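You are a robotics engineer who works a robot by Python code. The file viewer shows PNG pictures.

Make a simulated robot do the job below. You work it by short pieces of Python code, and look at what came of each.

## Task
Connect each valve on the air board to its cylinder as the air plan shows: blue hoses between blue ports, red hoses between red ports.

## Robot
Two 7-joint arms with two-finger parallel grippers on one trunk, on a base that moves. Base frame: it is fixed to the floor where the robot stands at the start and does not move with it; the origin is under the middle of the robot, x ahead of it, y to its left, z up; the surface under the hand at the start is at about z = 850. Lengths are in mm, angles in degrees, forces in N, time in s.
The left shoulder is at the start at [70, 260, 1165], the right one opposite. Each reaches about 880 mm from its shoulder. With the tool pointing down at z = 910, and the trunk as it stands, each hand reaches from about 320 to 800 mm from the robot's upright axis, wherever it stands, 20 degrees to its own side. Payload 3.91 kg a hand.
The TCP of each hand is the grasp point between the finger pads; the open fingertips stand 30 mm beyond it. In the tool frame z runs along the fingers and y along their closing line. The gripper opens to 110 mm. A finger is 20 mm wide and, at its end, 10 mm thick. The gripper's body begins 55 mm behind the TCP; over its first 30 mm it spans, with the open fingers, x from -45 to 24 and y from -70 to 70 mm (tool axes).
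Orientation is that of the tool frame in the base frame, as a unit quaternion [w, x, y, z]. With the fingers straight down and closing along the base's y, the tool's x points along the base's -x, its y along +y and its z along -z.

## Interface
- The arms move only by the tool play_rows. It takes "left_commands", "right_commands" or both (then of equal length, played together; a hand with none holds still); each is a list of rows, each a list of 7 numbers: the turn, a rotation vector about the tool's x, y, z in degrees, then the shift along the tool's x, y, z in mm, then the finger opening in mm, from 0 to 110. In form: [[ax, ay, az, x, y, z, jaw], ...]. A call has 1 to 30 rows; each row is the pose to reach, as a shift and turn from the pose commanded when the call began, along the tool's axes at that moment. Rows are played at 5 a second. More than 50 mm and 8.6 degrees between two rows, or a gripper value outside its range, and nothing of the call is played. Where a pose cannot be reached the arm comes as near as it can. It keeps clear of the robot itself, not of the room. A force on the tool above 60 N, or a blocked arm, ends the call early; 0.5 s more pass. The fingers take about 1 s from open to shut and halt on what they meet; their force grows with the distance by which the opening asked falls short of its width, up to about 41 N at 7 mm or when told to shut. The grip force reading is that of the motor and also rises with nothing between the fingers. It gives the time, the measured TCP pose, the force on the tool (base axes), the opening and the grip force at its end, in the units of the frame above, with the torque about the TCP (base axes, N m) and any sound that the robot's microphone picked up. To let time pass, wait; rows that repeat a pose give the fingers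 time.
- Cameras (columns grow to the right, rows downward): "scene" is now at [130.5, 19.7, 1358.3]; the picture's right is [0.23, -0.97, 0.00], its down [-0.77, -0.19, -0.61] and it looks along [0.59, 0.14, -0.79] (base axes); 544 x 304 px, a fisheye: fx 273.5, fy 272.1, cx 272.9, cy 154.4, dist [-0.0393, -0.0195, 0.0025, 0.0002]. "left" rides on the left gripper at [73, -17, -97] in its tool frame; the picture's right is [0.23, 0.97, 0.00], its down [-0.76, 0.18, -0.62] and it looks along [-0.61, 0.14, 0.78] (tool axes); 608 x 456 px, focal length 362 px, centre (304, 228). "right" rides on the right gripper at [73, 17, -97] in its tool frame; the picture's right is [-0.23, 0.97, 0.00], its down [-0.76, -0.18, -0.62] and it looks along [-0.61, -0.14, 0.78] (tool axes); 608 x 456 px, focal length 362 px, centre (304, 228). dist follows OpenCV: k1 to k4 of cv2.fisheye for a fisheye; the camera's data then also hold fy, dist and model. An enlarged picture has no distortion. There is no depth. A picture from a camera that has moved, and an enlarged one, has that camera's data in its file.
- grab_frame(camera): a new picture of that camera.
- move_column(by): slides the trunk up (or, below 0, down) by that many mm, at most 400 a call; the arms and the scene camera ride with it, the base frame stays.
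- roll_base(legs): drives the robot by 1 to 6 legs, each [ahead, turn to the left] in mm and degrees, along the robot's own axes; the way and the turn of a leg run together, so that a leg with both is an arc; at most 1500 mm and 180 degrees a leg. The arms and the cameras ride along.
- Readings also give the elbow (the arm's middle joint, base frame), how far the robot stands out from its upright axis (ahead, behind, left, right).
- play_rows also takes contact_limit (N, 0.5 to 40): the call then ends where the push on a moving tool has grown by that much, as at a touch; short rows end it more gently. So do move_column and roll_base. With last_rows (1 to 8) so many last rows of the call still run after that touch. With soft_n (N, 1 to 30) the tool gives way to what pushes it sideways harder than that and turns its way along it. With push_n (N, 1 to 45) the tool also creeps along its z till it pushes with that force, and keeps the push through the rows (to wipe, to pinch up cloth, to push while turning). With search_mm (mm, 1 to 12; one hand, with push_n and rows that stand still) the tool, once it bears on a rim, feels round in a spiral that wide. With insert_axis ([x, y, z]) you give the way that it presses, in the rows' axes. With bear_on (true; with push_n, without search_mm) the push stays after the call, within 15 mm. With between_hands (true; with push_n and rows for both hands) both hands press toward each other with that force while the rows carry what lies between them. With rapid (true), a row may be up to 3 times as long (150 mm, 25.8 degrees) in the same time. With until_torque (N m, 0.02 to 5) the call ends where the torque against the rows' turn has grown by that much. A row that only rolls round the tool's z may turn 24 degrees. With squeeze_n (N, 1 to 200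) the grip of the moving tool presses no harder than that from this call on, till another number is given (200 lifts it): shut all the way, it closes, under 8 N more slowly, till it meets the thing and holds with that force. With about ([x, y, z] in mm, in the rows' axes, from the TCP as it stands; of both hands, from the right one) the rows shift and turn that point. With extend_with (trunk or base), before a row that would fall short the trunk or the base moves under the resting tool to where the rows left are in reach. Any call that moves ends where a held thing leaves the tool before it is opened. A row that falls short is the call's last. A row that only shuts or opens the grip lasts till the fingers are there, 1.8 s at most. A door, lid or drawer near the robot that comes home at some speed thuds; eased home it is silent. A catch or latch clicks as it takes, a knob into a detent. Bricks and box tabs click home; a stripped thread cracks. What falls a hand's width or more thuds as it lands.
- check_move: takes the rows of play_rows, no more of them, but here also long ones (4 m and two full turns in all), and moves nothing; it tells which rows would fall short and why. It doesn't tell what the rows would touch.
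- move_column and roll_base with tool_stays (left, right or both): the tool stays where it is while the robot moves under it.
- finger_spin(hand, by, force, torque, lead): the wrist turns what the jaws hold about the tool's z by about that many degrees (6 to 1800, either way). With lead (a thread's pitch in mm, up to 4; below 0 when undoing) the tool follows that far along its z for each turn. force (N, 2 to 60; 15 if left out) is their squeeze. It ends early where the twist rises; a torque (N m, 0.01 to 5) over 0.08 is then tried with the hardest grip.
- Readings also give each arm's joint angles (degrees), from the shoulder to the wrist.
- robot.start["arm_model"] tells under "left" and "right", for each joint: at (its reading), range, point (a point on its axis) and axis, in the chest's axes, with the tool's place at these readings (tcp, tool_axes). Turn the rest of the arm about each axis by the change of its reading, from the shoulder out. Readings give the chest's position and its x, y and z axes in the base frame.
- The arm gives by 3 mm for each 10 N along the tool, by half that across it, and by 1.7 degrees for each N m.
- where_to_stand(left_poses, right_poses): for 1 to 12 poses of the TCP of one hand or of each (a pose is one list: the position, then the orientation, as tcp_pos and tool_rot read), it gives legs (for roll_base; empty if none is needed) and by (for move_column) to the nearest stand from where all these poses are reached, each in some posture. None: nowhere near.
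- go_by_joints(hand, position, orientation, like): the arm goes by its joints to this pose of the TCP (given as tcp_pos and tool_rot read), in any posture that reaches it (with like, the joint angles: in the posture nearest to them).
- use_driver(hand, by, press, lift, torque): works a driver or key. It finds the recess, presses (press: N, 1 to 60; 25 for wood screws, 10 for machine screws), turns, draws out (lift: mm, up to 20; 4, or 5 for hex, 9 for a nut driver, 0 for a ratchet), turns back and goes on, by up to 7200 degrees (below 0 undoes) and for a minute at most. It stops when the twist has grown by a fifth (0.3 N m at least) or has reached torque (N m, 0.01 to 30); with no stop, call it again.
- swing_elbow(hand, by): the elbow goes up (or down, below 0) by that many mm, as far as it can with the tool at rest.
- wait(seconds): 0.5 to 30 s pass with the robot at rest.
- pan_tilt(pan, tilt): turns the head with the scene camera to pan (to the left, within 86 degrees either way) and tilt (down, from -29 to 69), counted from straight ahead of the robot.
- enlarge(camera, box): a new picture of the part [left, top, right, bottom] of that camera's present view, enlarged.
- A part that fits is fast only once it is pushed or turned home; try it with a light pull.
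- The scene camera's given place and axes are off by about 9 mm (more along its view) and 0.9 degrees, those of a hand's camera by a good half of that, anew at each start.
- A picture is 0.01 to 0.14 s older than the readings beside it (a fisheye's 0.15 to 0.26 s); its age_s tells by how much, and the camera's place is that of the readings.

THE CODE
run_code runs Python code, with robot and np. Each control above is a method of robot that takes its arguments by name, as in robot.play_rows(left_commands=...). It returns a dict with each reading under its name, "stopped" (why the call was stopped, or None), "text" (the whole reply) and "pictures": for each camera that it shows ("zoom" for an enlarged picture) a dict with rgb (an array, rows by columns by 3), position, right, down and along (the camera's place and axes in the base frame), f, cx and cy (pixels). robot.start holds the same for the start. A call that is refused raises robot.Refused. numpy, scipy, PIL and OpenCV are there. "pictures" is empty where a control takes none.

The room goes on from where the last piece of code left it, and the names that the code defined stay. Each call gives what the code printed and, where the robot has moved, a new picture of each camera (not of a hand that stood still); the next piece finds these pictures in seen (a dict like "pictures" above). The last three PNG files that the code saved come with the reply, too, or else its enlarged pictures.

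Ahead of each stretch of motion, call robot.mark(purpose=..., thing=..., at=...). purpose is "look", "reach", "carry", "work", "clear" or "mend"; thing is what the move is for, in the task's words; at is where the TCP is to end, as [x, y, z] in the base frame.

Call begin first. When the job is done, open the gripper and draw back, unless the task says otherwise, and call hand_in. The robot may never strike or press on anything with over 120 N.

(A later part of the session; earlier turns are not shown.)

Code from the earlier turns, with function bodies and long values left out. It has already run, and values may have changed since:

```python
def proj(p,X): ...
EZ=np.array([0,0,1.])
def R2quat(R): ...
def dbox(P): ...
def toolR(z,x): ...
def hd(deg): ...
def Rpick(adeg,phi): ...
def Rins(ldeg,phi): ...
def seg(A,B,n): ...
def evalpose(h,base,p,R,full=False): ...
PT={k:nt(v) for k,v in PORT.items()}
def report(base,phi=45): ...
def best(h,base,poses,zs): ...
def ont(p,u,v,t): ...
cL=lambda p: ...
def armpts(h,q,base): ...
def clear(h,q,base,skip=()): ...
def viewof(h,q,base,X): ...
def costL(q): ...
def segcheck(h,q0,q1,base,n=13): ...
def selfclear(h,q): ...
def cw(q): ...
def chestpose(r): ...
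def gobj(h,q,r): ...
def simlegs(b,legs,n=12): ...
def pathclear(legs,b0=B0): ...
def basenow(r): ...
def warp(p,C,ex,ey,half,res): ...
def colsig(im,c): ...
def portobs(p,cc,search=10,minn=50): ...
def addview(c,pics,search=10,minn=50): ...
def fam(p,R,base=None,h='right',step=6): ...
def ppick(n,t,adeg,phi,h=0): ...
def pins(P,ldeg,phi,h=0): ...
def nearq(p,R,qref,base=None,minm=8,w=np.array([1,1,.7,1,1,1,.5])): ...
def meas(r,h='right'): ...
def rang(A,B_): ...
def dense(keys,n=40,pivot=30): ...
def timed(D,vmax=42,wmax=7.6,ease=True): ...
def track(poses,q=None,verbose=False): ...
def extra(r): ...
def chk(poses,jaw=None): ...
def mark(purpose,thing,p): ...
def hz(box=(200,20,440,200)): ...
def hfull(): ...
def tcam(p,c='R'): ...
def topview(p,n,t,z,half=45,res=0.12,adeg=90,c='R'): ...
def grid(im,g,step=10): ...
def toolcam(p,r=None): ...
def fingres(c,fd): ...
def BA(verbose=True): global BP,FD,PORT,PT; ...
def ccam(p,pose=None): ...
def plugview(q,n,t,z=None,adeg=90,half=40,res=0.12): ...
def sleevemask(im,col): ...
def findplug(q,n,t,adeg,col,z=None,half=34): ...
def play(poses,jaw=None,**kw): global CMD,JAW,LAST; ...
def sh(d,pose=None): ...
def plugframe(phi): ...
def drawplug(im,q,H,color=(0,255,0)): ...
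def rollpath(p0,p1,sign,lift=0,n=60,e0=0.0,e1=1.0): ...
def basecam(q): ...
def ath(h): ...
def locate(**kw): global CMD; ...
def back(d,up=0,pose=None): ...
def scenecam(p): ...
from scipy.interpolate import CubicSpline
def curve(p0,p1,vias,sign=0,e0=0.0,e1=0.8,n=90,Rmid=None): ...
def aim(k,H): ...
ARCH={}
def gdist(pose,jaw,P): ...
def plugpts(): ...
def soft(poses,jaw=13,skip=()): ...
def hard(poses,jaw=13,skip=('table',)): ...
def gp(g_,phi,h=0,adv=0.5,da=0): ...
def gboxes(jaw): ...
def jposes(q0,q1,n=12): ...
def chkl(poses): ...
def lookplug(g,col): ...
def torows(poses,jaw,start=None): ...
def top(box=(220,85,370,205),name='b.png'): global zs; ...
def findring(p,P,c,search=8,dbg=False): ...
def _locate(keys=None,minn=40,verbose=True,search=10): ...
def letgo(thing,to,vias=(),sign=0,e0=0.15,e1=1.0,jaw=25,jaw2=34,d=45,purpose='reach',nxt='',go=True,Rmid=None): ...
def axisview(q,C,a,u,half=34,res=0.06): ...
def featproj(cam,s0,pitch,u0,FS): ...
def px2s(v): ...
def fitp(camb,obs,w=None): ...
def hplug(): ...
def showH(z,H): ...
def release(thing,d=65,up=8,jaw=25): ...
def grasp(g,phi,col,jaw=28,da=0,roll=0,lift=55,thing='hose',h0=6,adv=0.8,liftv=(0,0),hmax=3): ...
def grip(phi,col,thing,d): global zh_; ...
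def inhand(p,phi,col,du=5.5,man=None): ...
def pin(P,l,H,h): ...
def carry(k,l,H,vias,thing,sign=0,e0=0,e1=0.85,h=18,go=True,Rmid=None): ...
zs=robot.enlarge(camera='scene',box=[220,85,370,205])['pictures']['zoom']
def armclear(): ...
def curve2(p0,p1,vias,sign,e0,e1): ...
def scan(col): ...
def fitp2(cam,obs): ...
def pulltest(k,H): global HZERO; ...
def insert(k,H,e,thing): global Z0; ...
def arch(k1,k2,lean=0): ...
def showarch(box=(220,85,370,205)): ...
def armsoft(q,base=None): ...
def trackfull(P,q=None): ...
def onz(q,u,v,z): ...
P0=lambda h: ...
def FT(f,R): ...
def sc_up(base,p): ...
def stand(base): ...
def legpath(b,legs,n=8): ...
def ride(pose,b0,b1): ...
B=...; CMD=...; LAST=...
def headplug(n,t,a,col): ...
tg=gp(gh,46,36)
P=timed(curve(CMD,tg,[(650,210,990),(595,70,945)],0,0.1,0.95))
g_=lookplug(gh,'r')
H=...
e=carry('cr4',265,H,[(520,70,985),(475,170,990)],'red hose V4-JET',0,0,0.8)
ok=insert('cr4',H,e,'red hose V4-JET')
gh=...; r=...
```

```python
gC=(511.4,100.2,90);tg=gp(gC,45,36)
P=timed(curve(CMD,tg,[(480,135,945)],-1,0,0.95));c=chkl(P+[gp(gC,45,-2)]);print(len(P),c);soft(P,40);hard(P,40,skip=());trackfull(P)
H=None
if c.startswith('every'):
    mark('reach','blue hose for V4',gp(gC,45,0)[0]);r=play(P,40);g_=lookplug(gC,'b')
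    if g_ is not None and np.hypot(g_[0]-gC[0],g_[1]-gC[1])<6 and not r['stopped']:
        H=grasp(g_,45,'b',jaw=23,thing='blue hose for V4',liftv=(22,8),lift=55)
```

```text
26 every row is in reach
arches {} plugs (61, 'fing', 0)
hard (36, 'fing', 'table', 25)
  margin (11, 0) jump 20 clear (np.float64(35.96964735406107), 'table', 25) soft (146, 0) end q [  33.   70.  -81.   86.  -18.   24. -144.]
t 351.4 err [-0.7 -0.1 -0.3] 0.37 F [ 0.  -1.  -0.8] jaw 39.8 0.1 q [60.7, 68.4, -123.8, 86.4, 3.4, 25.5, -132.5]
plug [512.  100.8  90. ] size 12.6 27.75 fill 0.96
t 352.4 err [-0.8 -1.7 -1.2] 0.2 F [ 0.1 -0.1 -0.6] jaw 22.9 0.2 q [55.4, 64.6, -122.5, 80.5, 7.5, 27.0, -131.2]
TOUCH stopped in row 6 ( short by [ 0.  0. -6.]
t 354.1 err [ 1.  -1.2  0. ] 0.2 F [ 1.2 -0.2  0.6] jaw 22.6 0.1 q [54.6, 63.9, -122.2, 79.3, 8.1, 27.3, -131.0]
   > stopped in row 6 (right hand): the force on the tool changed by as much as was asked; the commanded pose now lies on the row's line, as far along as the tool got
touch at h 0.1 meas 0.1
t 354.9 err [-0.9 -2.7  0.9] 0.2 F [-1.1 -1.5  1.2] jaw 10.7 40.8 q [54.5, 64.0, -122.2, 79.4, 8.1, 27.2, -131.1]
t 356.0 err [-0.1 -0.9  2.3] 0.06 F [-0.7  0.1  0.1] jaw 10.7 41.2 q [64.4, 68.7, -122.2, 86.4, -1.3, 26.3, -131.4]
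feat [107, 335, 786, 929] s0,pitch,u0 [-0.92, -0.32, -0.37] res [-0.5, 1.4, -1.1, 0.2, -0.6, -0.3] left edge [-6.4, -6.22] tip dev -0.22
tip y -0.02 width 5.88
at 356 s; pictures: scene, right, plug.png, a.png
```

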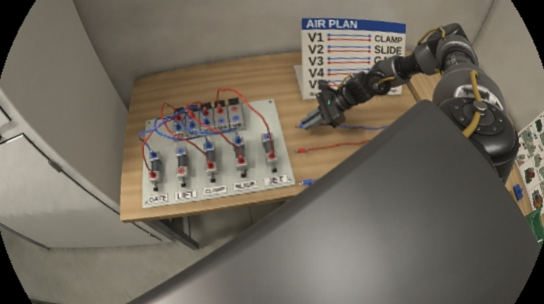

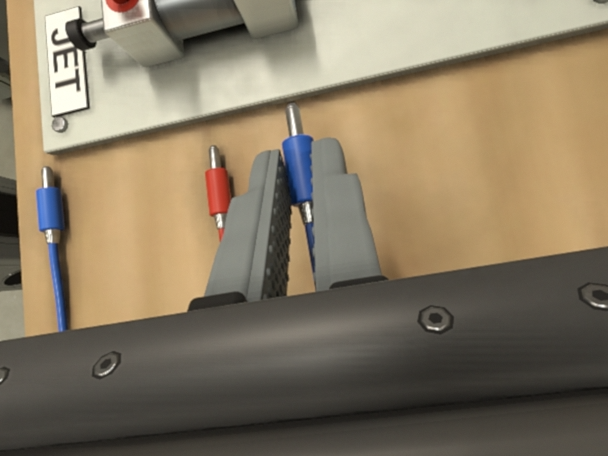

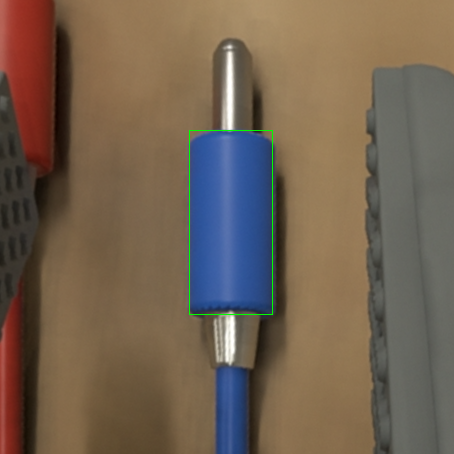

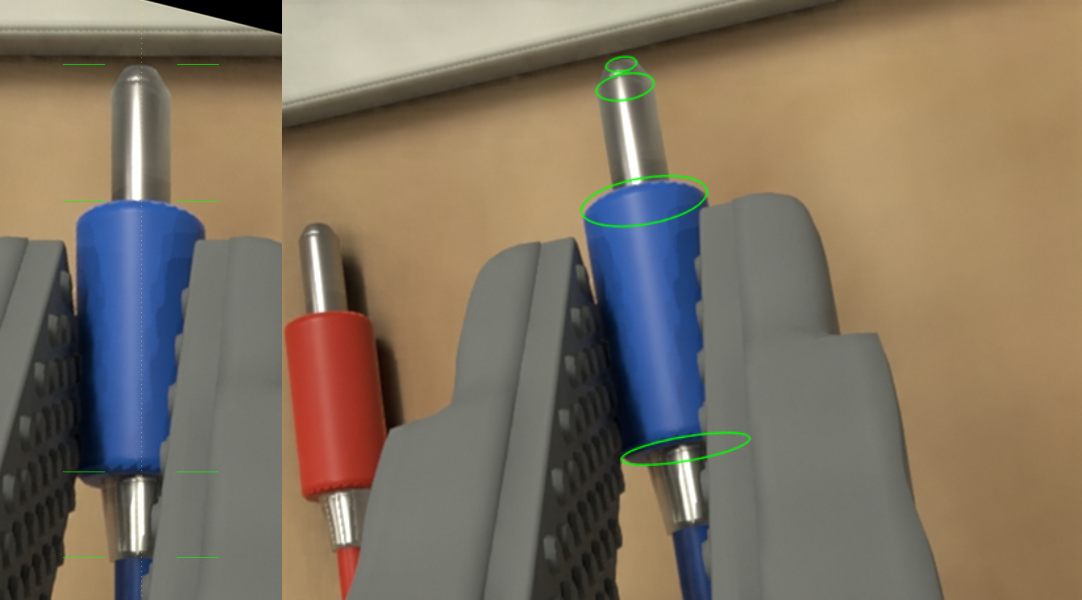

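```python
for l in (275,285):
    P=carry('vb3',l,H,[(620,160,950),(632,265,955)],'blue hose V4-JET',+1,0.05,0.8,go=False);trackfull(P)
```

```text
27 every row is in reach
arches {'vr3cr4': (12, 'cbox', 26)} plugs (24, 'fing', 26)
hard (29, 'cam', 'plan7', 12)
 seated: arches {'vr3cr4': (13, 'fing', 0)} plugs (13, 'fing', 0)
  margin (22, 0) jump 8 clear (np.float64(21.82627241078078), 'plan7', 14) soft (38, 26) end q [  74.   40. -119.   73.   -9.   22.   64.]
26 every row is in reach
arches {'vr3cr4': (11, 'cbox', 25)} plugs (23, 'fing', 25)
hard (23, 'cam', 'plan7', 13)
 seated: arches {'vr3cr4': (10, 'fing', 0)} plugs (10, 'fing', 0)
  margin (22, 1) jump 8 clear (np.float64(16.574986209147887), 'plan7', 13) soft (45, 25) end q [  74.   36. -119.   65.  -13.   34.   56.]
at 356 s; pictures: scene
```

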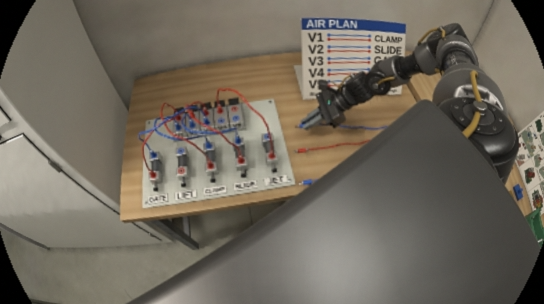

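```python
e=carry('vb3',276,H,[(608,180,952),(626,275,955)],'blue hose V4-JET',+1,0.05,0.8);top((200,70,380,205))
```

```text
27 every row is in reach
arches {'vr3cr4': (12, 'cbox', 26)} plugs (24, 'fing', 26)
hard (36, 'fing', 'valve', 26)
 seated: arches {'vr3cr4': (12, 'fing', 0)} plugs (12, 'fing', 0)
t 361.8 err [-1.  -1.8  0.9] 0.27 F [ 0.2  0.  -0.8] jaw 10.8 40.8 q [57.7, 40.5, -80.8, 68.7, -39.2, 16.9, 42.0]
rings [('cb0', 58, 10.5), ('cr1', 72, 10.5), ('cb1', 72, 10.5), ('cb2', 53, 10.5), ('vb2', 50, 10.5), ('vb3', 72, 10.5), ('vr3', 58, 10.5)] 
  off [-1.3, 1.53, 0.37, -0.21, -0.03, 0.1] sd [0.1, 0.26, 0.19] cost 1.5
tip - port [-1.4  1.5 18.4] axis [-0.002, -0.001, -1.0]
at 362 s; pictures: scene, right, a.png, b.png
```

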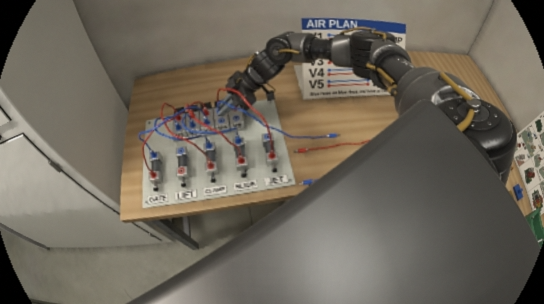

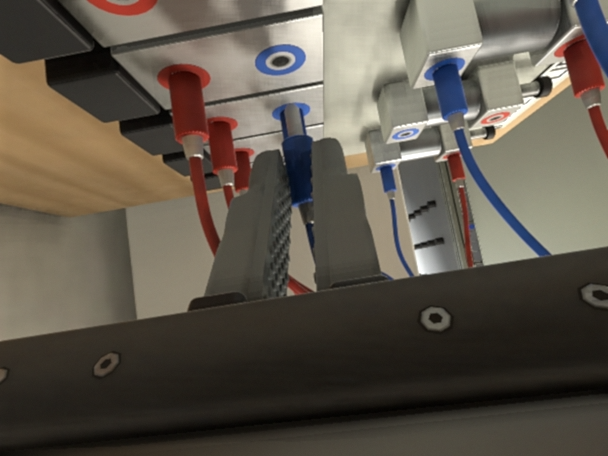

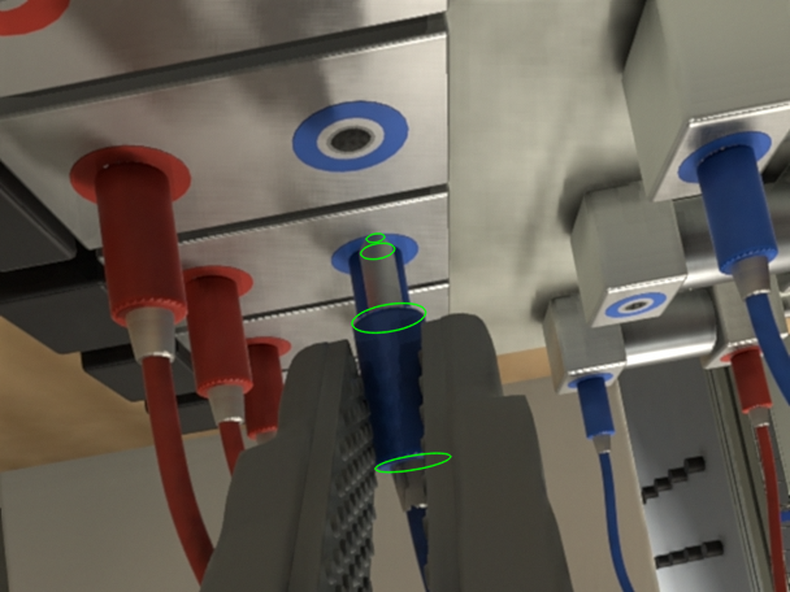

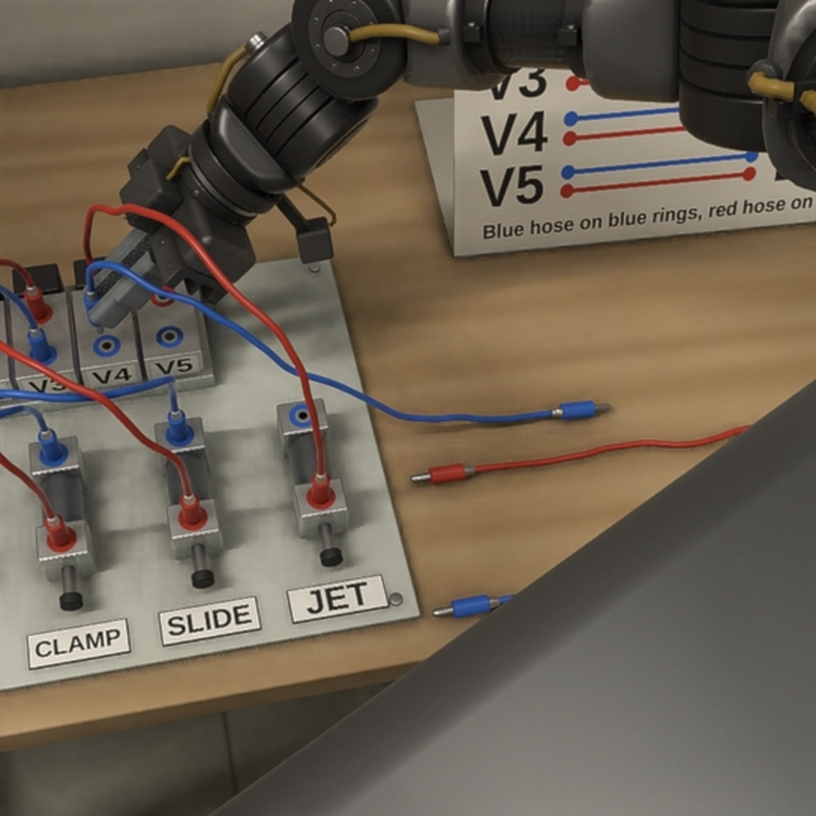

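```python
ok=insert('vb3',H,e,'blue hose V4-JET');print(ok)
if ok:
    r=release('blue hose V4-JET',up=3);HALF=['vb3'];top((200,70,380,205))
    gh=headplug(510,0,-92,'b')
    if gh:
        tg=gp(gh,46,36);P=timed(curve(CMD,tg,[(620,200,980),(560,70,945)],0,0.2,0.97));print(len(P),chkl(P+[gp(gh,46,-2)]));soft(P,42);hard(P,42);trackfull(P+[gp(gh,46,0)])
```

```text
t 362.9 err [-0.3 -2.2  0.6] 0.24 F [-1.3  0.1  0. ] jaw 10.8 41.0 q [56.8, 39.3, -81.3, 65.5, -38.4, 18.4, 40.2]
at mouth [ 1.  -1.4  3.6]
t 364.3 err [-0.1 -1.1  1.7] 0.25 F [-0.1 -0.1  2.4] jaw 10.8 40.8 q [56.2, 38.6, -81.5, 64.3, -37.7, 18.7, 39.5]
t 366.0 err [-0.8 -2.4  5.1] 0.62 F [-0.6  0.7  8.9] jaw 10.8 41.2 q [55.4, 37.4, -81.9, 61.3, -36.9, 20.4, 38.2]
   > heard: snap
depth -14.527943077317332
t 366.6 err [-0.8 -2.1  0.2] 0.36 F [0.  0.  1.4] jaw 10.8 41.3 q [55.5, 37.6, -81.8, 61.9, -37.1, 19.7, 38.4]
t 367.1 err [-0.8 -2.  -1.3] 0.13 F [ 0.2  1.7 -1.9] jaw 10.8 41.0 q [55.5, 37.7, -81.7, 62.2, -37.2, 19.5, 38.5]
t 367.6 err [-0.8 -2.  -2.1] 0.13 F [ 0.7  3.2 -3.7] jaw 10.8 41.0 q [55.5, 37.7, -81.7, 62.3, -37.2, 19.3, 38.5]
pull -3.7 tip - port [ -0.   -0.3 -15.3]
True
t 368.3 err [-0.5 -2.6 -0.5] 0.13 F [-0.2  0.1 -0.2] jaw 23.8 0.1 q [55.5, 37.6, -81.8, 61.9, -37.3, 19.5, 38.4]
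t 369.6 err [-1.8 -1.4  0.4] 0.28 F [0.4 0.3 1.2] jaw 24.7 0.1 q [57.5, 46.5, -79.3, 72.0, -41.2, 18.9, 40.5]
plug [512.1   7.1 -89.5] size 14.51 29.01 fill 0.92
16 every row is in reach
arches {} plugs (66, 'fing', 0)
hard (57, 'fing', 'valve', 0)
  margin (7, 14) jump 10 clear (np.float64(-0.049672925984168614), 'table', 16) soft (4, 16) end q [  69.   26. -136.   73.  -76.  -12.   84.]
at 370 s; pictures: scene, right, a.png, b.png, plug.png
```

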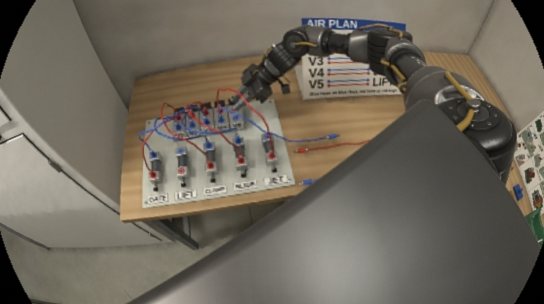

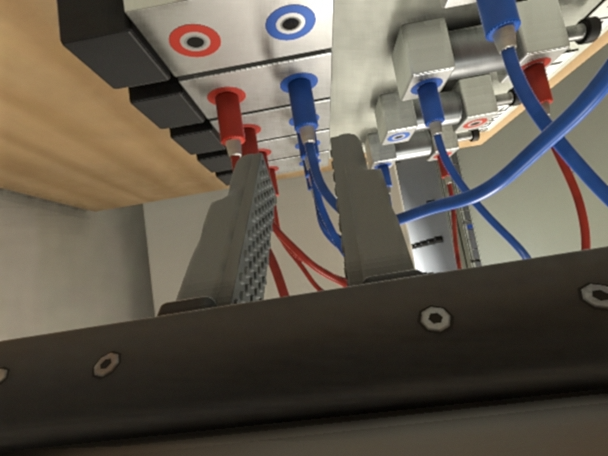

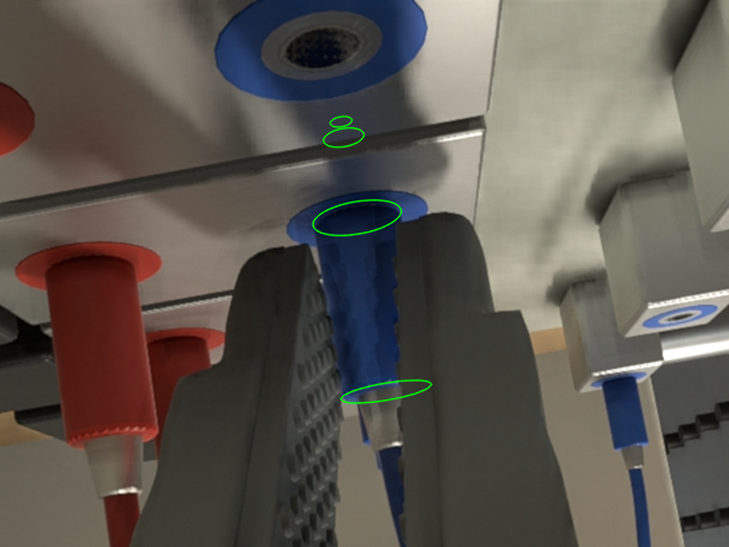

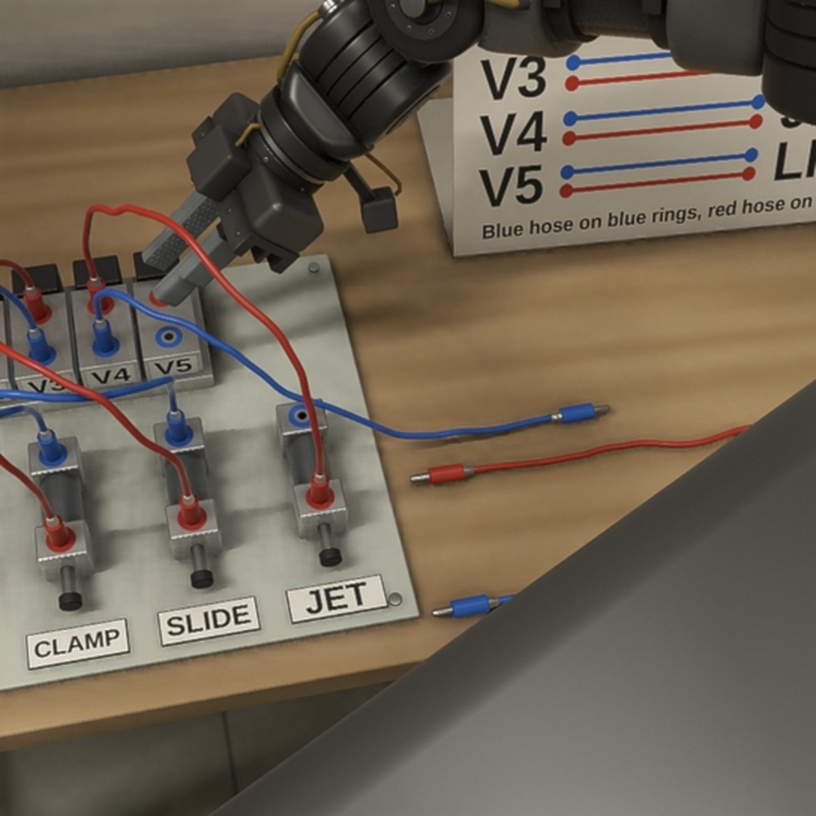

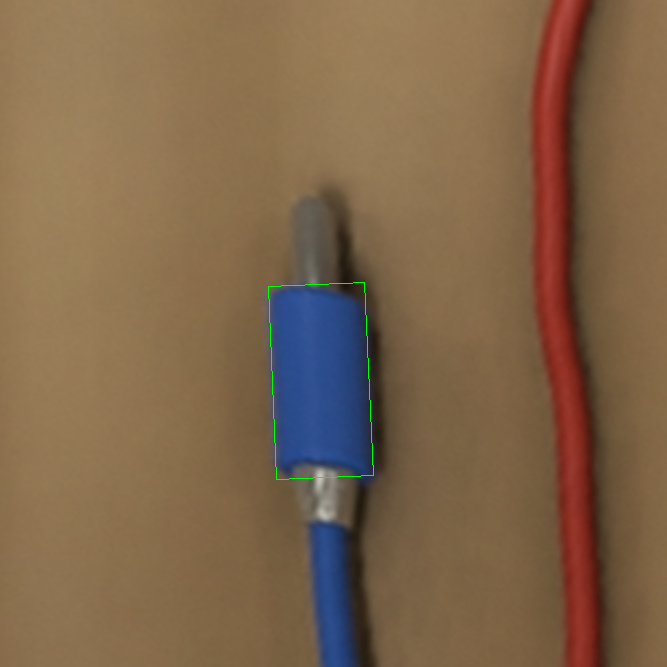

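```python
for ph,da in ((46,0),(46,-12),(50,-12),(52,0),(50,-20)):
    tg=gp(gh,ph,36,da=da);P=timed(curve(CMD,tg,[(620,200,980),(560,70,945)],0,0.2,0.97));g0=gp(gh,ph,0,da=da);Q=P+[g0,sh([10,-5,55],g0)];print(ph,da,chkl(Q));trackfull(Q)
for l in (270,290,310):
    p=pins(PT['cb4'],l,50);print('cb4',l,sc_up(B,p));soft([p,sh([0,0,33],p)],25);hard([p],25)
```

```text
46 0 every row is in reach
  margin (6, 17) jump 11 clear (np.float64(-0.049672925984168614), 'table', 16) soft (4, 16) end q [  78.   29. -140.   84.  -78.  -10.   88.]
46 -12 every row is in reach
  margin (6, 17) jump 10 clear (np.float64(-0.1447092907581009), 'table', 16) soft (18, 16) end q [  77.   29. -139.   76.  -78.    0.   89.]
50 -12 every row is in reach
  margin (8, 10) jump 10 clear (np.float64(-0.052854177010544845), 'table', 15) soft (32, 15) end q [  79.   32. -137.   80.  -76.   -2.   89.]
52 0 every row is in reach
  margin (8, 10) jump 11 clear (np.float64(-0.0813541607199113), 'table', 15) soft (30, 15) end q [  80.   34. -138.   88.  -74.  -12.   86.]
50 -20 every row is in reach
  margin (7, 17) jump 10 clear (np.float64(-0.1996972095981846), 'table', 16) soft (43, 16) end q [  79.   31. -140.   76.  -74.    5.   92.]
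cb4 270 55.736477200071946
arches {} plugs (43, 'fing', 0)
hard (6, 'fing', 'cyl', 0)
cb4 290 51.97907326062035
arches {} plugs (47, 'fing', 0)
hard (6, 'fing', 'cyl', 0)
cb4 310 37.39668492099621
arches {} plugs (50, 'fing', 0)
hard (6, 'fing', 'cyl', 0)
at 370 s; pictures: scene
```

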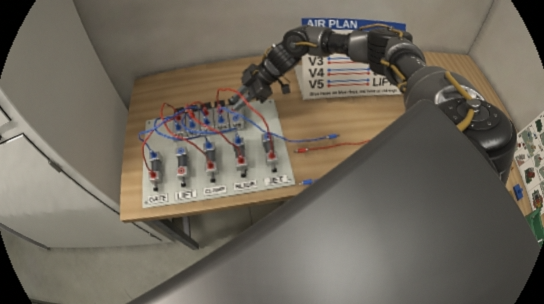

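```python
tg=gp(gh,50,36,da=-10);P=timed(curve(CMD,tg,[(620,200,980),(560,70,945)],0,0.2,0.97))
mark('reach','blue hose from V4, free plug',gp(gh,50,0)[0]);r=play(P,42);g_=lookplug(gh,'b')
H=None
if g_ is not None and np.hypot(g_[0]-gh[0],g_[1]-gh[1])<6 and not r['stopped']:
    H=grasp(g_,50,'b',jaw=27,da=-10,thing='blue hose from V4, free plug',liftv=(15,0),lift=55,adv=0.3)
    if H is not None: P=carry('cb4',280,H,[(540,65,980),(535,165,990)],'blue hose V4-JET',0,0,0.75,go=False);trackfull(P)
```

```text
t 373.2 err [-1.1 -1.4  2. ] 0.25 F [ 0.2 -0.7  0.2] jaw 41.7 0.0 q [74.2, 32.8, -131.7, 79.2, -78.6, -7.7, 88.6]
plug [512.7   6.  -89.5] size 12.3 26.85 fill 0.98
t 374.1 err [-0.7  0.1 -0. ] 0.25 F [-0.5 -0.5  0. ] jaw 26.5 0.0 q [70.1, 30.3, -132.0, 71.8, -75.6, -7.2, 85.3]
TOUCH stopped in row 7 ( short by [ 0.  -0.  -6.2]
t 375.9 err [-0.9 -0.7  0.1] 0.25 F [-0.2  0.4 -0.4] jaw 26.8 0.0 q [69.3, 30.0, -132.0, 70.6, -75.0, -7.2, 84.8]
   > stopped in row 7 (right hand): the force on the tool changed by as much as was asked; the commanded pose now lies on the row's line, as far along as the tool got
touch at h 0.3 meas 0.4
t 376.8 err [-0.9 -0.7  0.1] 0.25 F [-0.6  0.1  0.4] jaw 11.1 41.2 q [69.3, 30.0, -132.0, 70.6, -75.0, -7.2, 84.8]
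t 377.8 err [-1.1 -1.5 -0. ] 0.23 F [0.3 0.8 0.6] jaw 11.1 41.2 q [76.0, 33.8, -130.3, 78.1, -80.6, -7.1, 85.8]
feat [82, 318, 773, 913] s0,pitch,u0 [0.24, -1.03, 0.38] res [-0.4, 0.2, -0.3, 0.6, 0.6, -0.9] left edge [-6.16, -6.1] tip dev 0.88
tip y 0.1 width 5.64
16 every row is in reach
arches {} plugs (56, 'fing', 15)
hard (38, 'fing', 'cyl', 15)
 seated: arches {} plugs (46, 'fing', 0)
  margin (9, 0) jump 9 clear (np.float64(37.49679647794483), 'cyl', 15) soft (76, 0) end q [  60.   61. -107.   88.  -13.   26.   44.]
at 378 s; pictures: scene, right, plug.png, a.png
```

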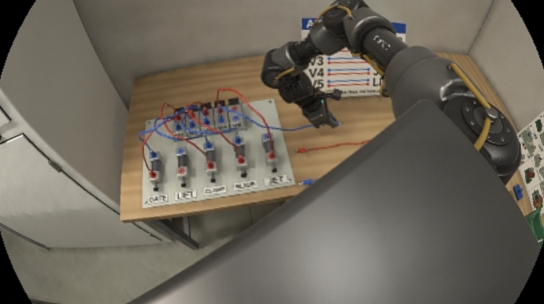

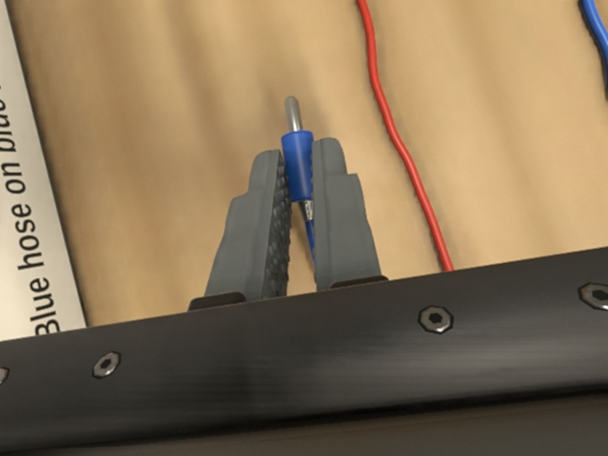

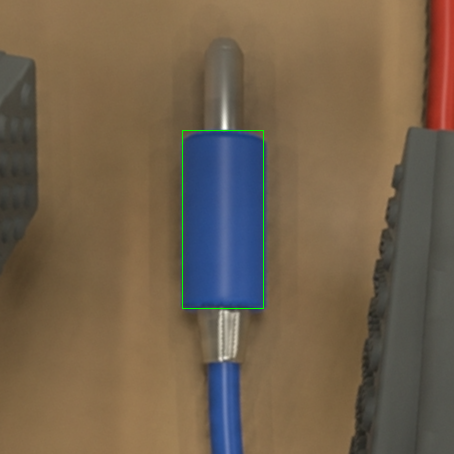

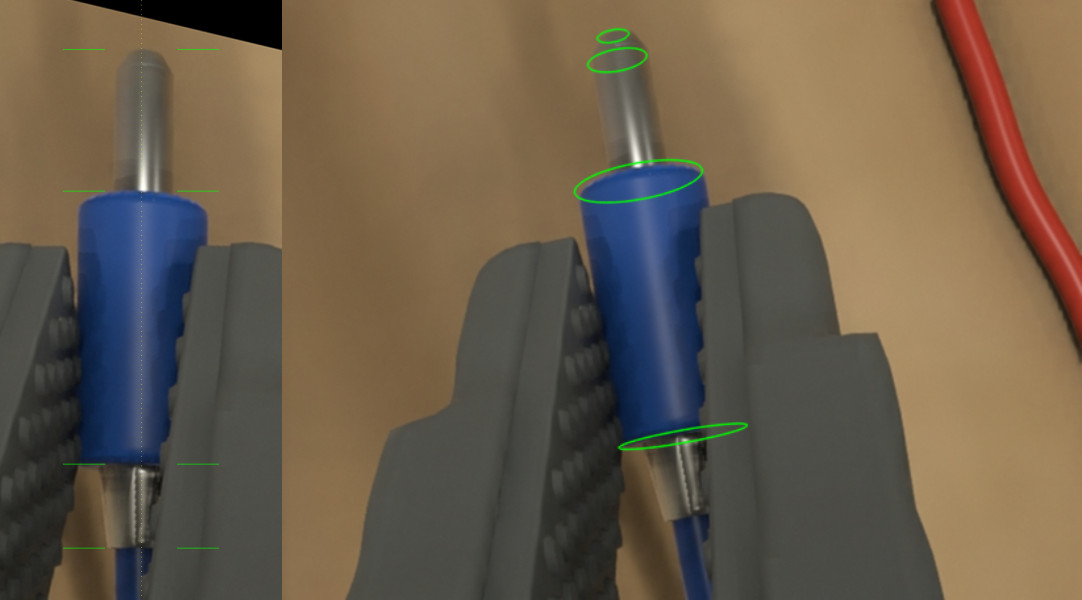

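```python
e=carry('cb4',278,H,[(528,65,980),(520,165,985)],'blue hose V4-JET',0,0,0.75);top((180,60,360,195))
```

```text
16 every row is in reach
arches {} plugs (55, 'fing', 15)
hard (38, 'fing', 'cyl', 15)
 seated: arches {} plugs (45, 'fing', 0)
t 381.4 err [-1.8 -2.7  0.5] 0.22 F [ 0.5  0.2 -0.1] jaw 10.7 41.4 q [62.5, 61.3, -111.1, 89.6, -8.7, 24.8, 46.8]
rings [('cr1', 61, 10.6), ('cr2', 52, 10.5), ('vr2', 47, 10.6), ('cr3', 50, 10.5), ('vb3', 58, 10.6), ('vr3', 58, 10.6), ('cr4', 50, 10.4), ('cb4', 72, 10.5), ('vb4', 72, 10.6), ('vr4', 72, 10.6)] 
  off [-1.63, -1.46, -0.74, 0.02, 0.05, 0.14] sd [0.08, 0.13, 0.09] cost 1.1
tip - port [-1.7 -1.6 17.2] axis [-0.002, -0.003, -1.0]
at 382 s; pictures: scene, right, a.png, b.png
```

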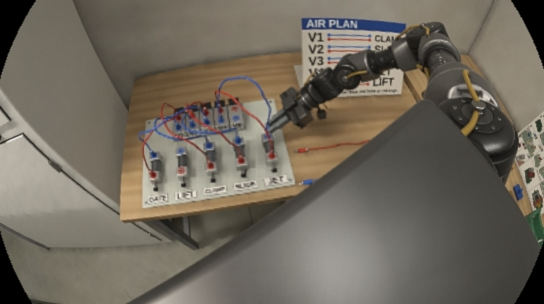

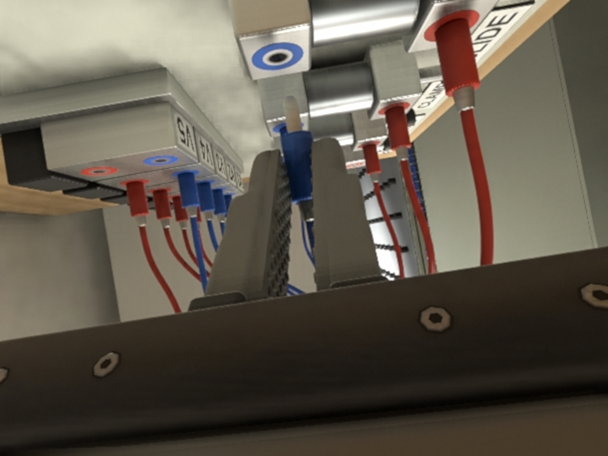

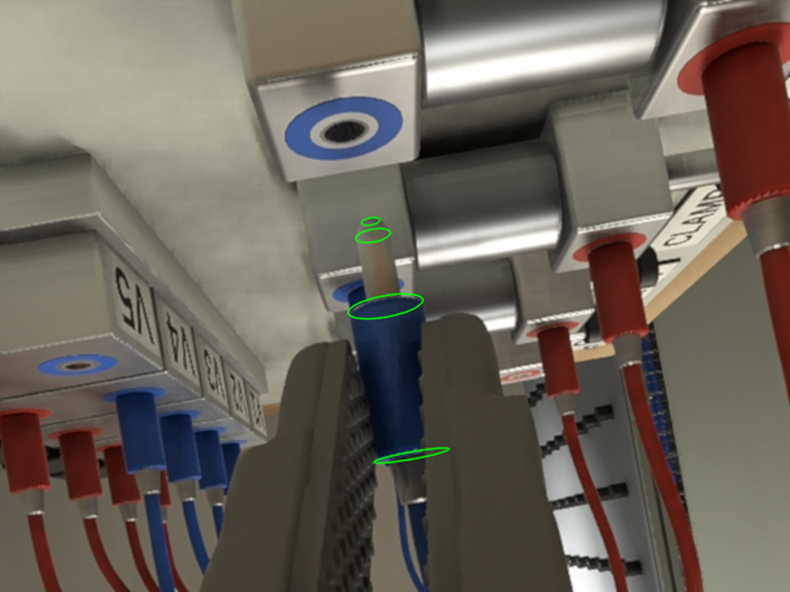

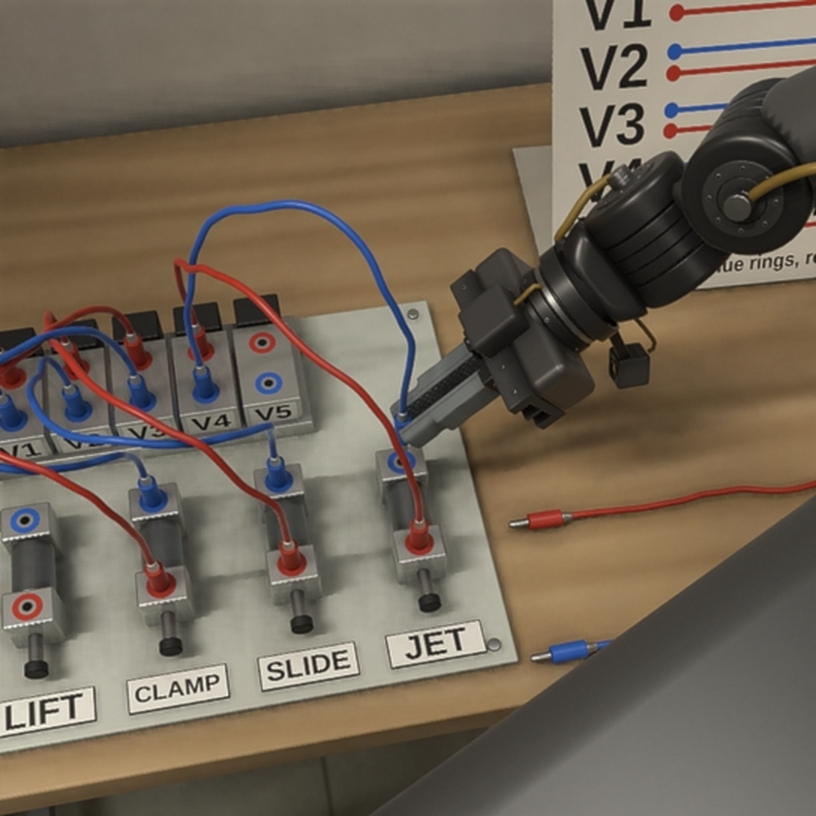

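```python
ok=insert('cb4',H,e,'blue hose V4-JET');print(ok)
if ok:
    r=release('blue hose V4-JET');arch('vb3','cb4',15);arch('vr3','cr4',12);HALF=[];showarch((130,60,310,195))
```

```text
t 382.2 err [ 0.4 -2.8 -0.6] 0.22 F [-0.3 -0.1  0. ] jaw 10.7 41.0 q [60.9, 59.8, -110.9, 86.9, -7.7, 25.8, 46.5]
at mouth [1.2 0.2 5.2]
t 383.5 err [-0.9 -2.3  2. ] 0.11 F [-0.3 -0.   2.6] jaw 10.7 40.9 q [59.7, 58.9, -110.7, 85.4, -6.9, 26.2, 46.2]
t 385.2 err [-0.9 -2.9  6.7] 0.57 F [-1.2 -3.1 14.1] jaw 10.7 41.4 q [57.7, 57.6, -110.2, 82.7, -5.6, 27.7, 45.7]
   > heard: snap
depth -15.149934058659824
t 386.1 err [-0.9 -2.6  0.8] 0.12 F [-1.4 -1.5  1.9] jaw 10.7 40.9 q [58.0, 57.9, -110.2, 83.5, -6.0, 26.9, 45.7]
t 386.6 err [-0.9 -2.5 -0.8] 0.18 F [-1.2 -1.4 -1.6] jaw 10.7 41.3 q [58.1, 57.9, -110.2, 83.7, -6.3, 26.7, 45.8]
t 387.1 err [-0.8 -2.4 -1.5] 0.31 F [-0.9 -1.2 -5.4] jaw 10.7 40.8 q [58.3, 57.9, -110.2, 83.9, -6.5, 26.4, 45.8]
pull -5.4 tip - port [ -0.   -0.2 -15.1]
True
t 388.1 err [-0.5 -2.6  0.8] 0.27 F [ 0.7  0.  -0.7] jaw 23.8 0.0 q [57.8, 57.8, -110.0, 83.2, -6.0, 27.2, 45.6]
t 389.3 err [-1.8 -3.5  0.6] 0.21 F [-0.  -0.4  0.2] jaw 24.7 0.0 q [64.8, 66.5, -113.0, 88.7, -9.6, 30.7, 44.6]
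at 389 s; pictures: scene, right, a.png, b.png
```

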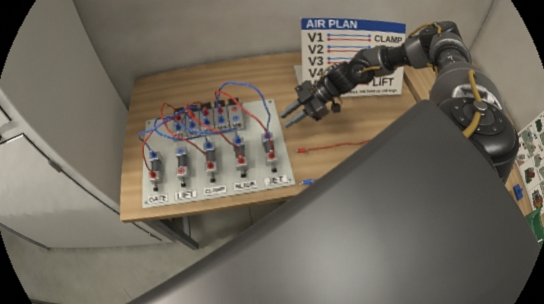

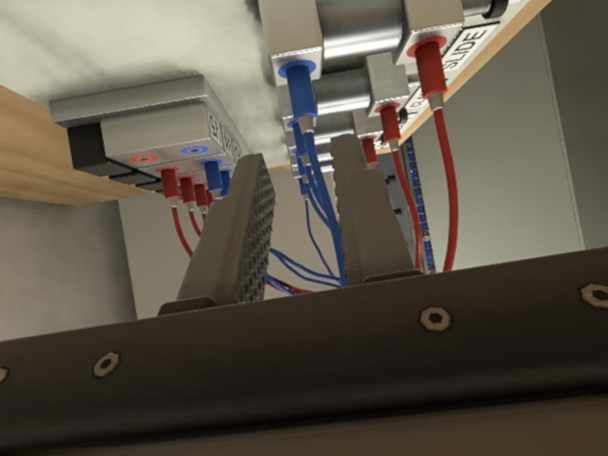

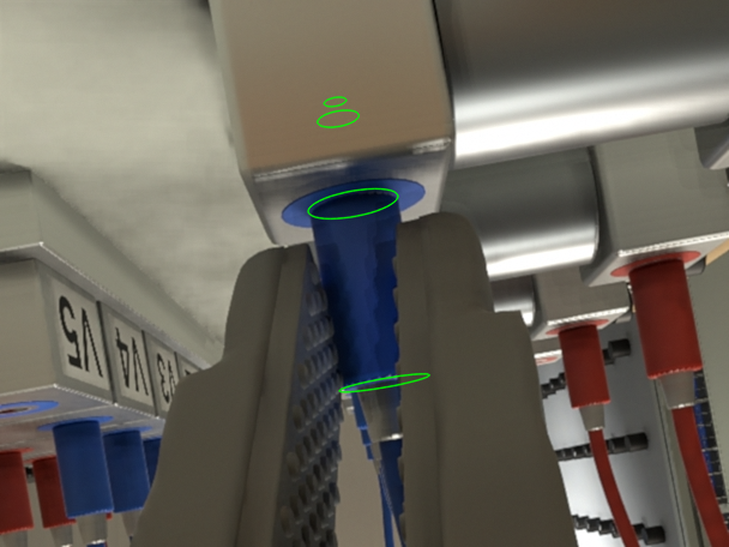

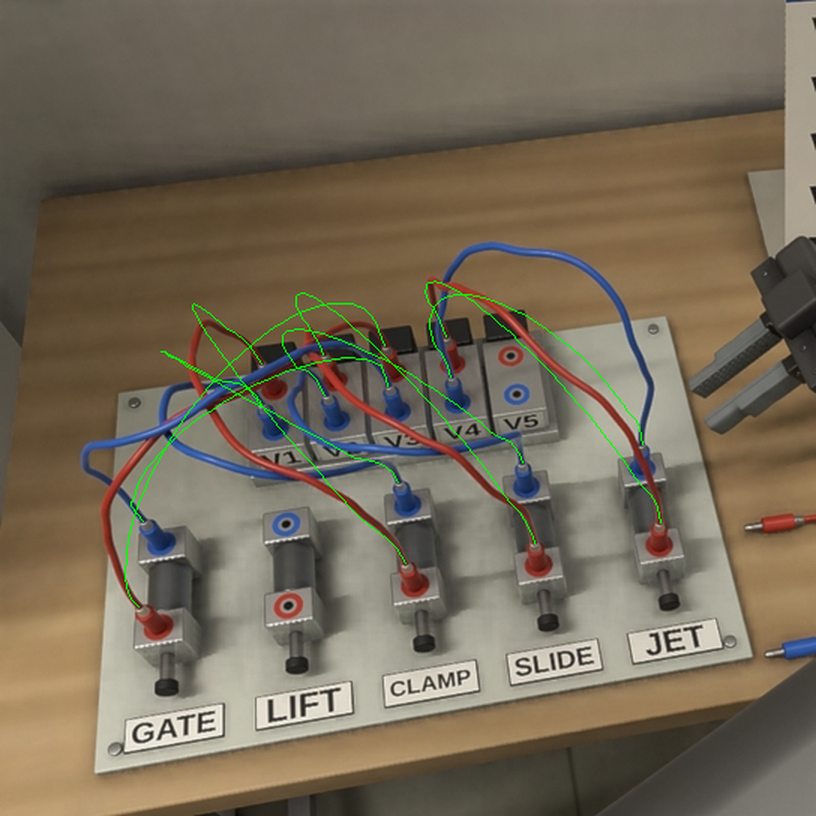

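```python
q=scenecam(zs);print(q['rgb'].shape)
def fitarch(k1,k2,pix,scale=1.5):
    A,B_=PT[k1]+[0,0,35],PT[k2]+[0,0,35];d=(A-B_)/np.linalg.norm(A-B_);side=np.cross(EZ,d);pix=np.array(pix,float)/scale
    u=np.r_[0,np.cumsum(np.linalg.norm(np.diff(pix,axis=0),axis=1))];pp=CubicSpline(u,pix)(np.linspace(0,u[-1],45))
    D=np.array(q['along'])+np.array(q['right'])*(pp[:,:1]-q['cx'])/q['f']+np.array(q['down'])*(pp[:,1:]-q['cy'])/q['f'];C=np.array(q['position']);out=[]
    for lam in np.arange(-50,51,1.):
        up=np.cos(np.radians(lam))*EZ+np.sin(np.radians(lam))*side;nn=np.cross(d,up);M=(A+B_)/2+[0,0,15]
        P=C+D*(((M-C)@nn)/(D@nn))[:,None];P=np.vstack([A,P,B_]);L=np.linalg.norm(np.diff(P,axis=0),axis=1).sum();out.append((lam,L,P))
    sol=[out[i] for i in range(len(out)-1) if (out[i][1]-433)*(out[i+1][1]-433)<=0] or [min(out,key=lambda a:abs(a[1]-433))]
    for s in sol: print(k1,k2,'lean',s[0],'L',round(s[1]),'top',s[2][s[2][:,2].argmax()].round())
    return sol
sb4=fitarch('vb3','cb4',[(449,360),(445,330),(443,300),(452,265),(485,246),(530,252),(575,260),(612,290),(632,335),(650,385),(645,420)])
sr4=fitarch('vr3','cr4',[(441,318),(431,283),(455,290),(500,310),(530,345),(565,378),(600,397),(635,440),(650,485)])
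sb0=fitarch('vb0','cb2',[(255,395),(235,388),(200,385),(172,392),(163,420),(180,448),(220,467),(270,476),(330,472),(375,464),(395,468)])
sr0=fitarch('vr0','cr2',[(250,357),(230,333),(208,322),(194,350),(200,400),(235,450),(290,473),(350,500),(390,535)])
sb2=fitarch('vb2','cb0',[(385,368),(365,353),(330,345),(280,358),(220,395),(160,425),(115,440),(88,452),(92,473),(125,500)])
sr2=fitarch('vr2','cr0',[(380,335),(360,323),(330,332),(280,360),(220,390),(165,422),(125,465),(106,520),(120,580)])
sb1=fitarch('vb1','cb3',[(318,375),(305,372),(293,400),(310,428),(360,446),(430,452),(490,440),(515,440)])
sr1=fitarch('vr1','cr3',[(322,345),(308,338),(315,365),(350,408),(410,435),(460,462),(500,497),(525,520)])
```

```text
(544, 544, 3)
vb3 cb4 lean -1.0 L 431 top [ 553.  263. 1104.]
vr3 cr4 lean 6.0 L 427 top [ 563.  314. 1056.]
vb0 cb2 lean -22.0 L 429 top [610. 506. 949.]
vb0 cb2 lean 39.0 L 441 top [ 467.  504. 1078.]
vr0 cr2 lean -39.0 L 431 top [663. 516. 945.]
vr0 cr2 lean 29.0 L 437 top [ 507.  500. 1055.]
vb2 cb0 lean -19.0 L 433 top [ 493.  566. 1066.]
vr2 cr0 lean -10.0 L 435 top [ 492.  528. 1072.]
vb1 cb3 lean 6.0 L 432 top [611. 459. 966.]
vb1 cb3 lean 43.0 L 449 top [ 489.  432. 1045.]
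vr1 cr3 lean 1.0 L 422 top [499. 348. 959.]
vr1 cr3 lean 27.0 L 439 top [ 514.  423. 1050.]
at 389 s; pictures: none, as the robot has not moved
```

```python
from scipy.optimize import least_squares
q2=dict(q)
q1=dict(scenecam(robot.enlarge(camera='scene',box=[190,85,370,205])['pictures']['zoom']));Bold=[114.74,383.11,45.15,1415.2];Bn=basenow(LAST)
pp,RR=ride((np.array(q1['position']),np.array([q1['right'],q1['down'],q1['along']]).T),Bn,Bold);q1.update(position=pp,right=RR[:,0],down=RR[:,1],along=RR[:,2])
print('check',proj(q1,np.array([PT['cb1'],PT['cr1'],PT['vr4']]))*1.5,'seen (326,562),(307,661),(620,438)')
V={'vb0cb2':([(341,420),(335,402),(310,400),(280,410),(265,435),(263,470),(275,505),(310,540),(360,563),(410,572),(450,568)],[(255,395),(235,388),(200,385),(172,392),(163,420),(180,448),(220,467),(270,476),(330,472),(375,464),(395,468)]),
'vr0cr2':([(350,375),(340,345),(322,333),(309,350),(308,400),(318,450),(328,500),(355,540),(400,575),(440,620)],[(250,357),(230,333),(208,322),(194,350),(200,400),(235,450),(290,473),(350,500),(390,535)]),
'vb2cb0':([(485,440),(478,412),(440,409),(400,428),(340,450),(280,470),(230,474),(185,462),(160,465),(175,495)],[(385,368),(365,353),(330,345),(280,358),(220,395),(160,425),(115,440),(88,452),(92,473),(125,500)]),
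'vr2cr0':([(492,392),(485,373),(455,382),(425,410),(380,440),(320,460),(270,472),(220,500),(175,535),(158,580)],[(380,335),(360,323),(330,332),(280,360),(220,390),(165,422),(125,465),(106,520),(120,580)]),
'vb1cb3':([(412,432),(410,410),(398,430),(397,470),(410,510),(445,550),(490,572),(530,585)],[(318,375),(305,372),(293,400),(310,428),(360,446),(430,452),(490,440),(515,440)]),
'vr1cr3':([(418,385),(420,360),(428,385),(440,425),(465,470),(490,520),(530,560)],[(322,345),(308,338),(315,365),(350,408),(410,435),(460,462),(500,497),(525,520)])}
def p2l(X,Pl):
    a,b=Pl[:-1],Pl[1:];d=b-a;t=np.clip(((X[:,None]-a)*d).sum(-1)/(d*d).sum(-1),0,1);return np.linalg.norm(X[:,None]-a-t[...,None]*d,axis=-1).min(1)
for name,(a1,a2) in V.items():
    k1,k2=name[:3],name[3:];A,B_=PT[k1]+[0,0,35],PT[k2]+[0,0,35];x0=ARCH[name][[6,13,19,25,31,38]];us=np.linspace(0,1,8)
    def crv(x): return CubicSpline(us,np.vstack([A,x.reshape(-1,3),B_]),bc_type=((1,[0,0,433]),(1,[0,0,-433])))(np.linspace(0,1,57))
    def f(x):
        C=crv(x);dl=np.linalg.norm(np.diff(C,axis=0),axis=1)
        return np.r_[p2l(np.array(a1)/1.5,proj(q1,C)),p2l(np.array(a2)/1.5,proj(q2,C)),(dl-433/56)*0.7,np.diff(C,2,axis=0).ravel()*0.6]
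    s=least_squares(f,x0.ravel());C=crv(s.x);ARCH[name]=C;print(name,round(np.sqrt(np.mean(s.fun[:18]**2)),1),C[4:-3:7].round().astype(int).tolist())
ARCH['vb3cb4']=sb4[0][2];ARCH['vr3cr4']=sr4[0][2]
showarch((130,60,310,195))
```

```text
check [[325.5 556.1]
 [306.4 654.9]
 [618.5 431.9]] seen (326,562),(307,661),(620,438)
vb0cb2 1.4 [[602, 507, 966], [571, 520, 1016], [528, 530, 1053], [474, 513, 1071], [447, 465, 1075], [463, 423, 1045], [495, 405, 1002], [522, 407, 951]]
vr0cr2 2.0 [[647, 508, 969], [619, 518, 1019], [571, 515, 1049], [519, 502, 1070], [468, 480, 1076], [450, 439, 1053], [460, 424, 1003], [458, 412, 951]]
vb2cb0 1.1 [[602, 406, 967], [576, 411, 1019], [549, 438, 1063], [509, 472, 1087], [482, 524, 1087], [496, 570, 1059], [517, 594, 1011], [526, 594, 952]]
vr2cr0 1.3 [[641, 409, 967], [605, 421, 1015], [562, 441, 1052], [515, 461, 1085], [484, 507, 1095], [467, 553, 1063], [460, 578, 1011], [457, 591, 952]]
vb1cb3 1.7 [[605, 457, 966], [572, 460, 1007], [523, 455, 1031], [477, 433, 1056], [450, 394, 1076], [463, 349, 1046], [500, 326, 1006], [524, 318, 953]]
vr1cr3 1.3 [[643, 456, 965], [609, 453, 1004], [573, 451, 1046], [539, 439, 1083], [488, 410, 1075], [468, 369, 1048], [458, 337, 1004], [456, 319, 951]]
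at 389 s; pictures: b.png
```

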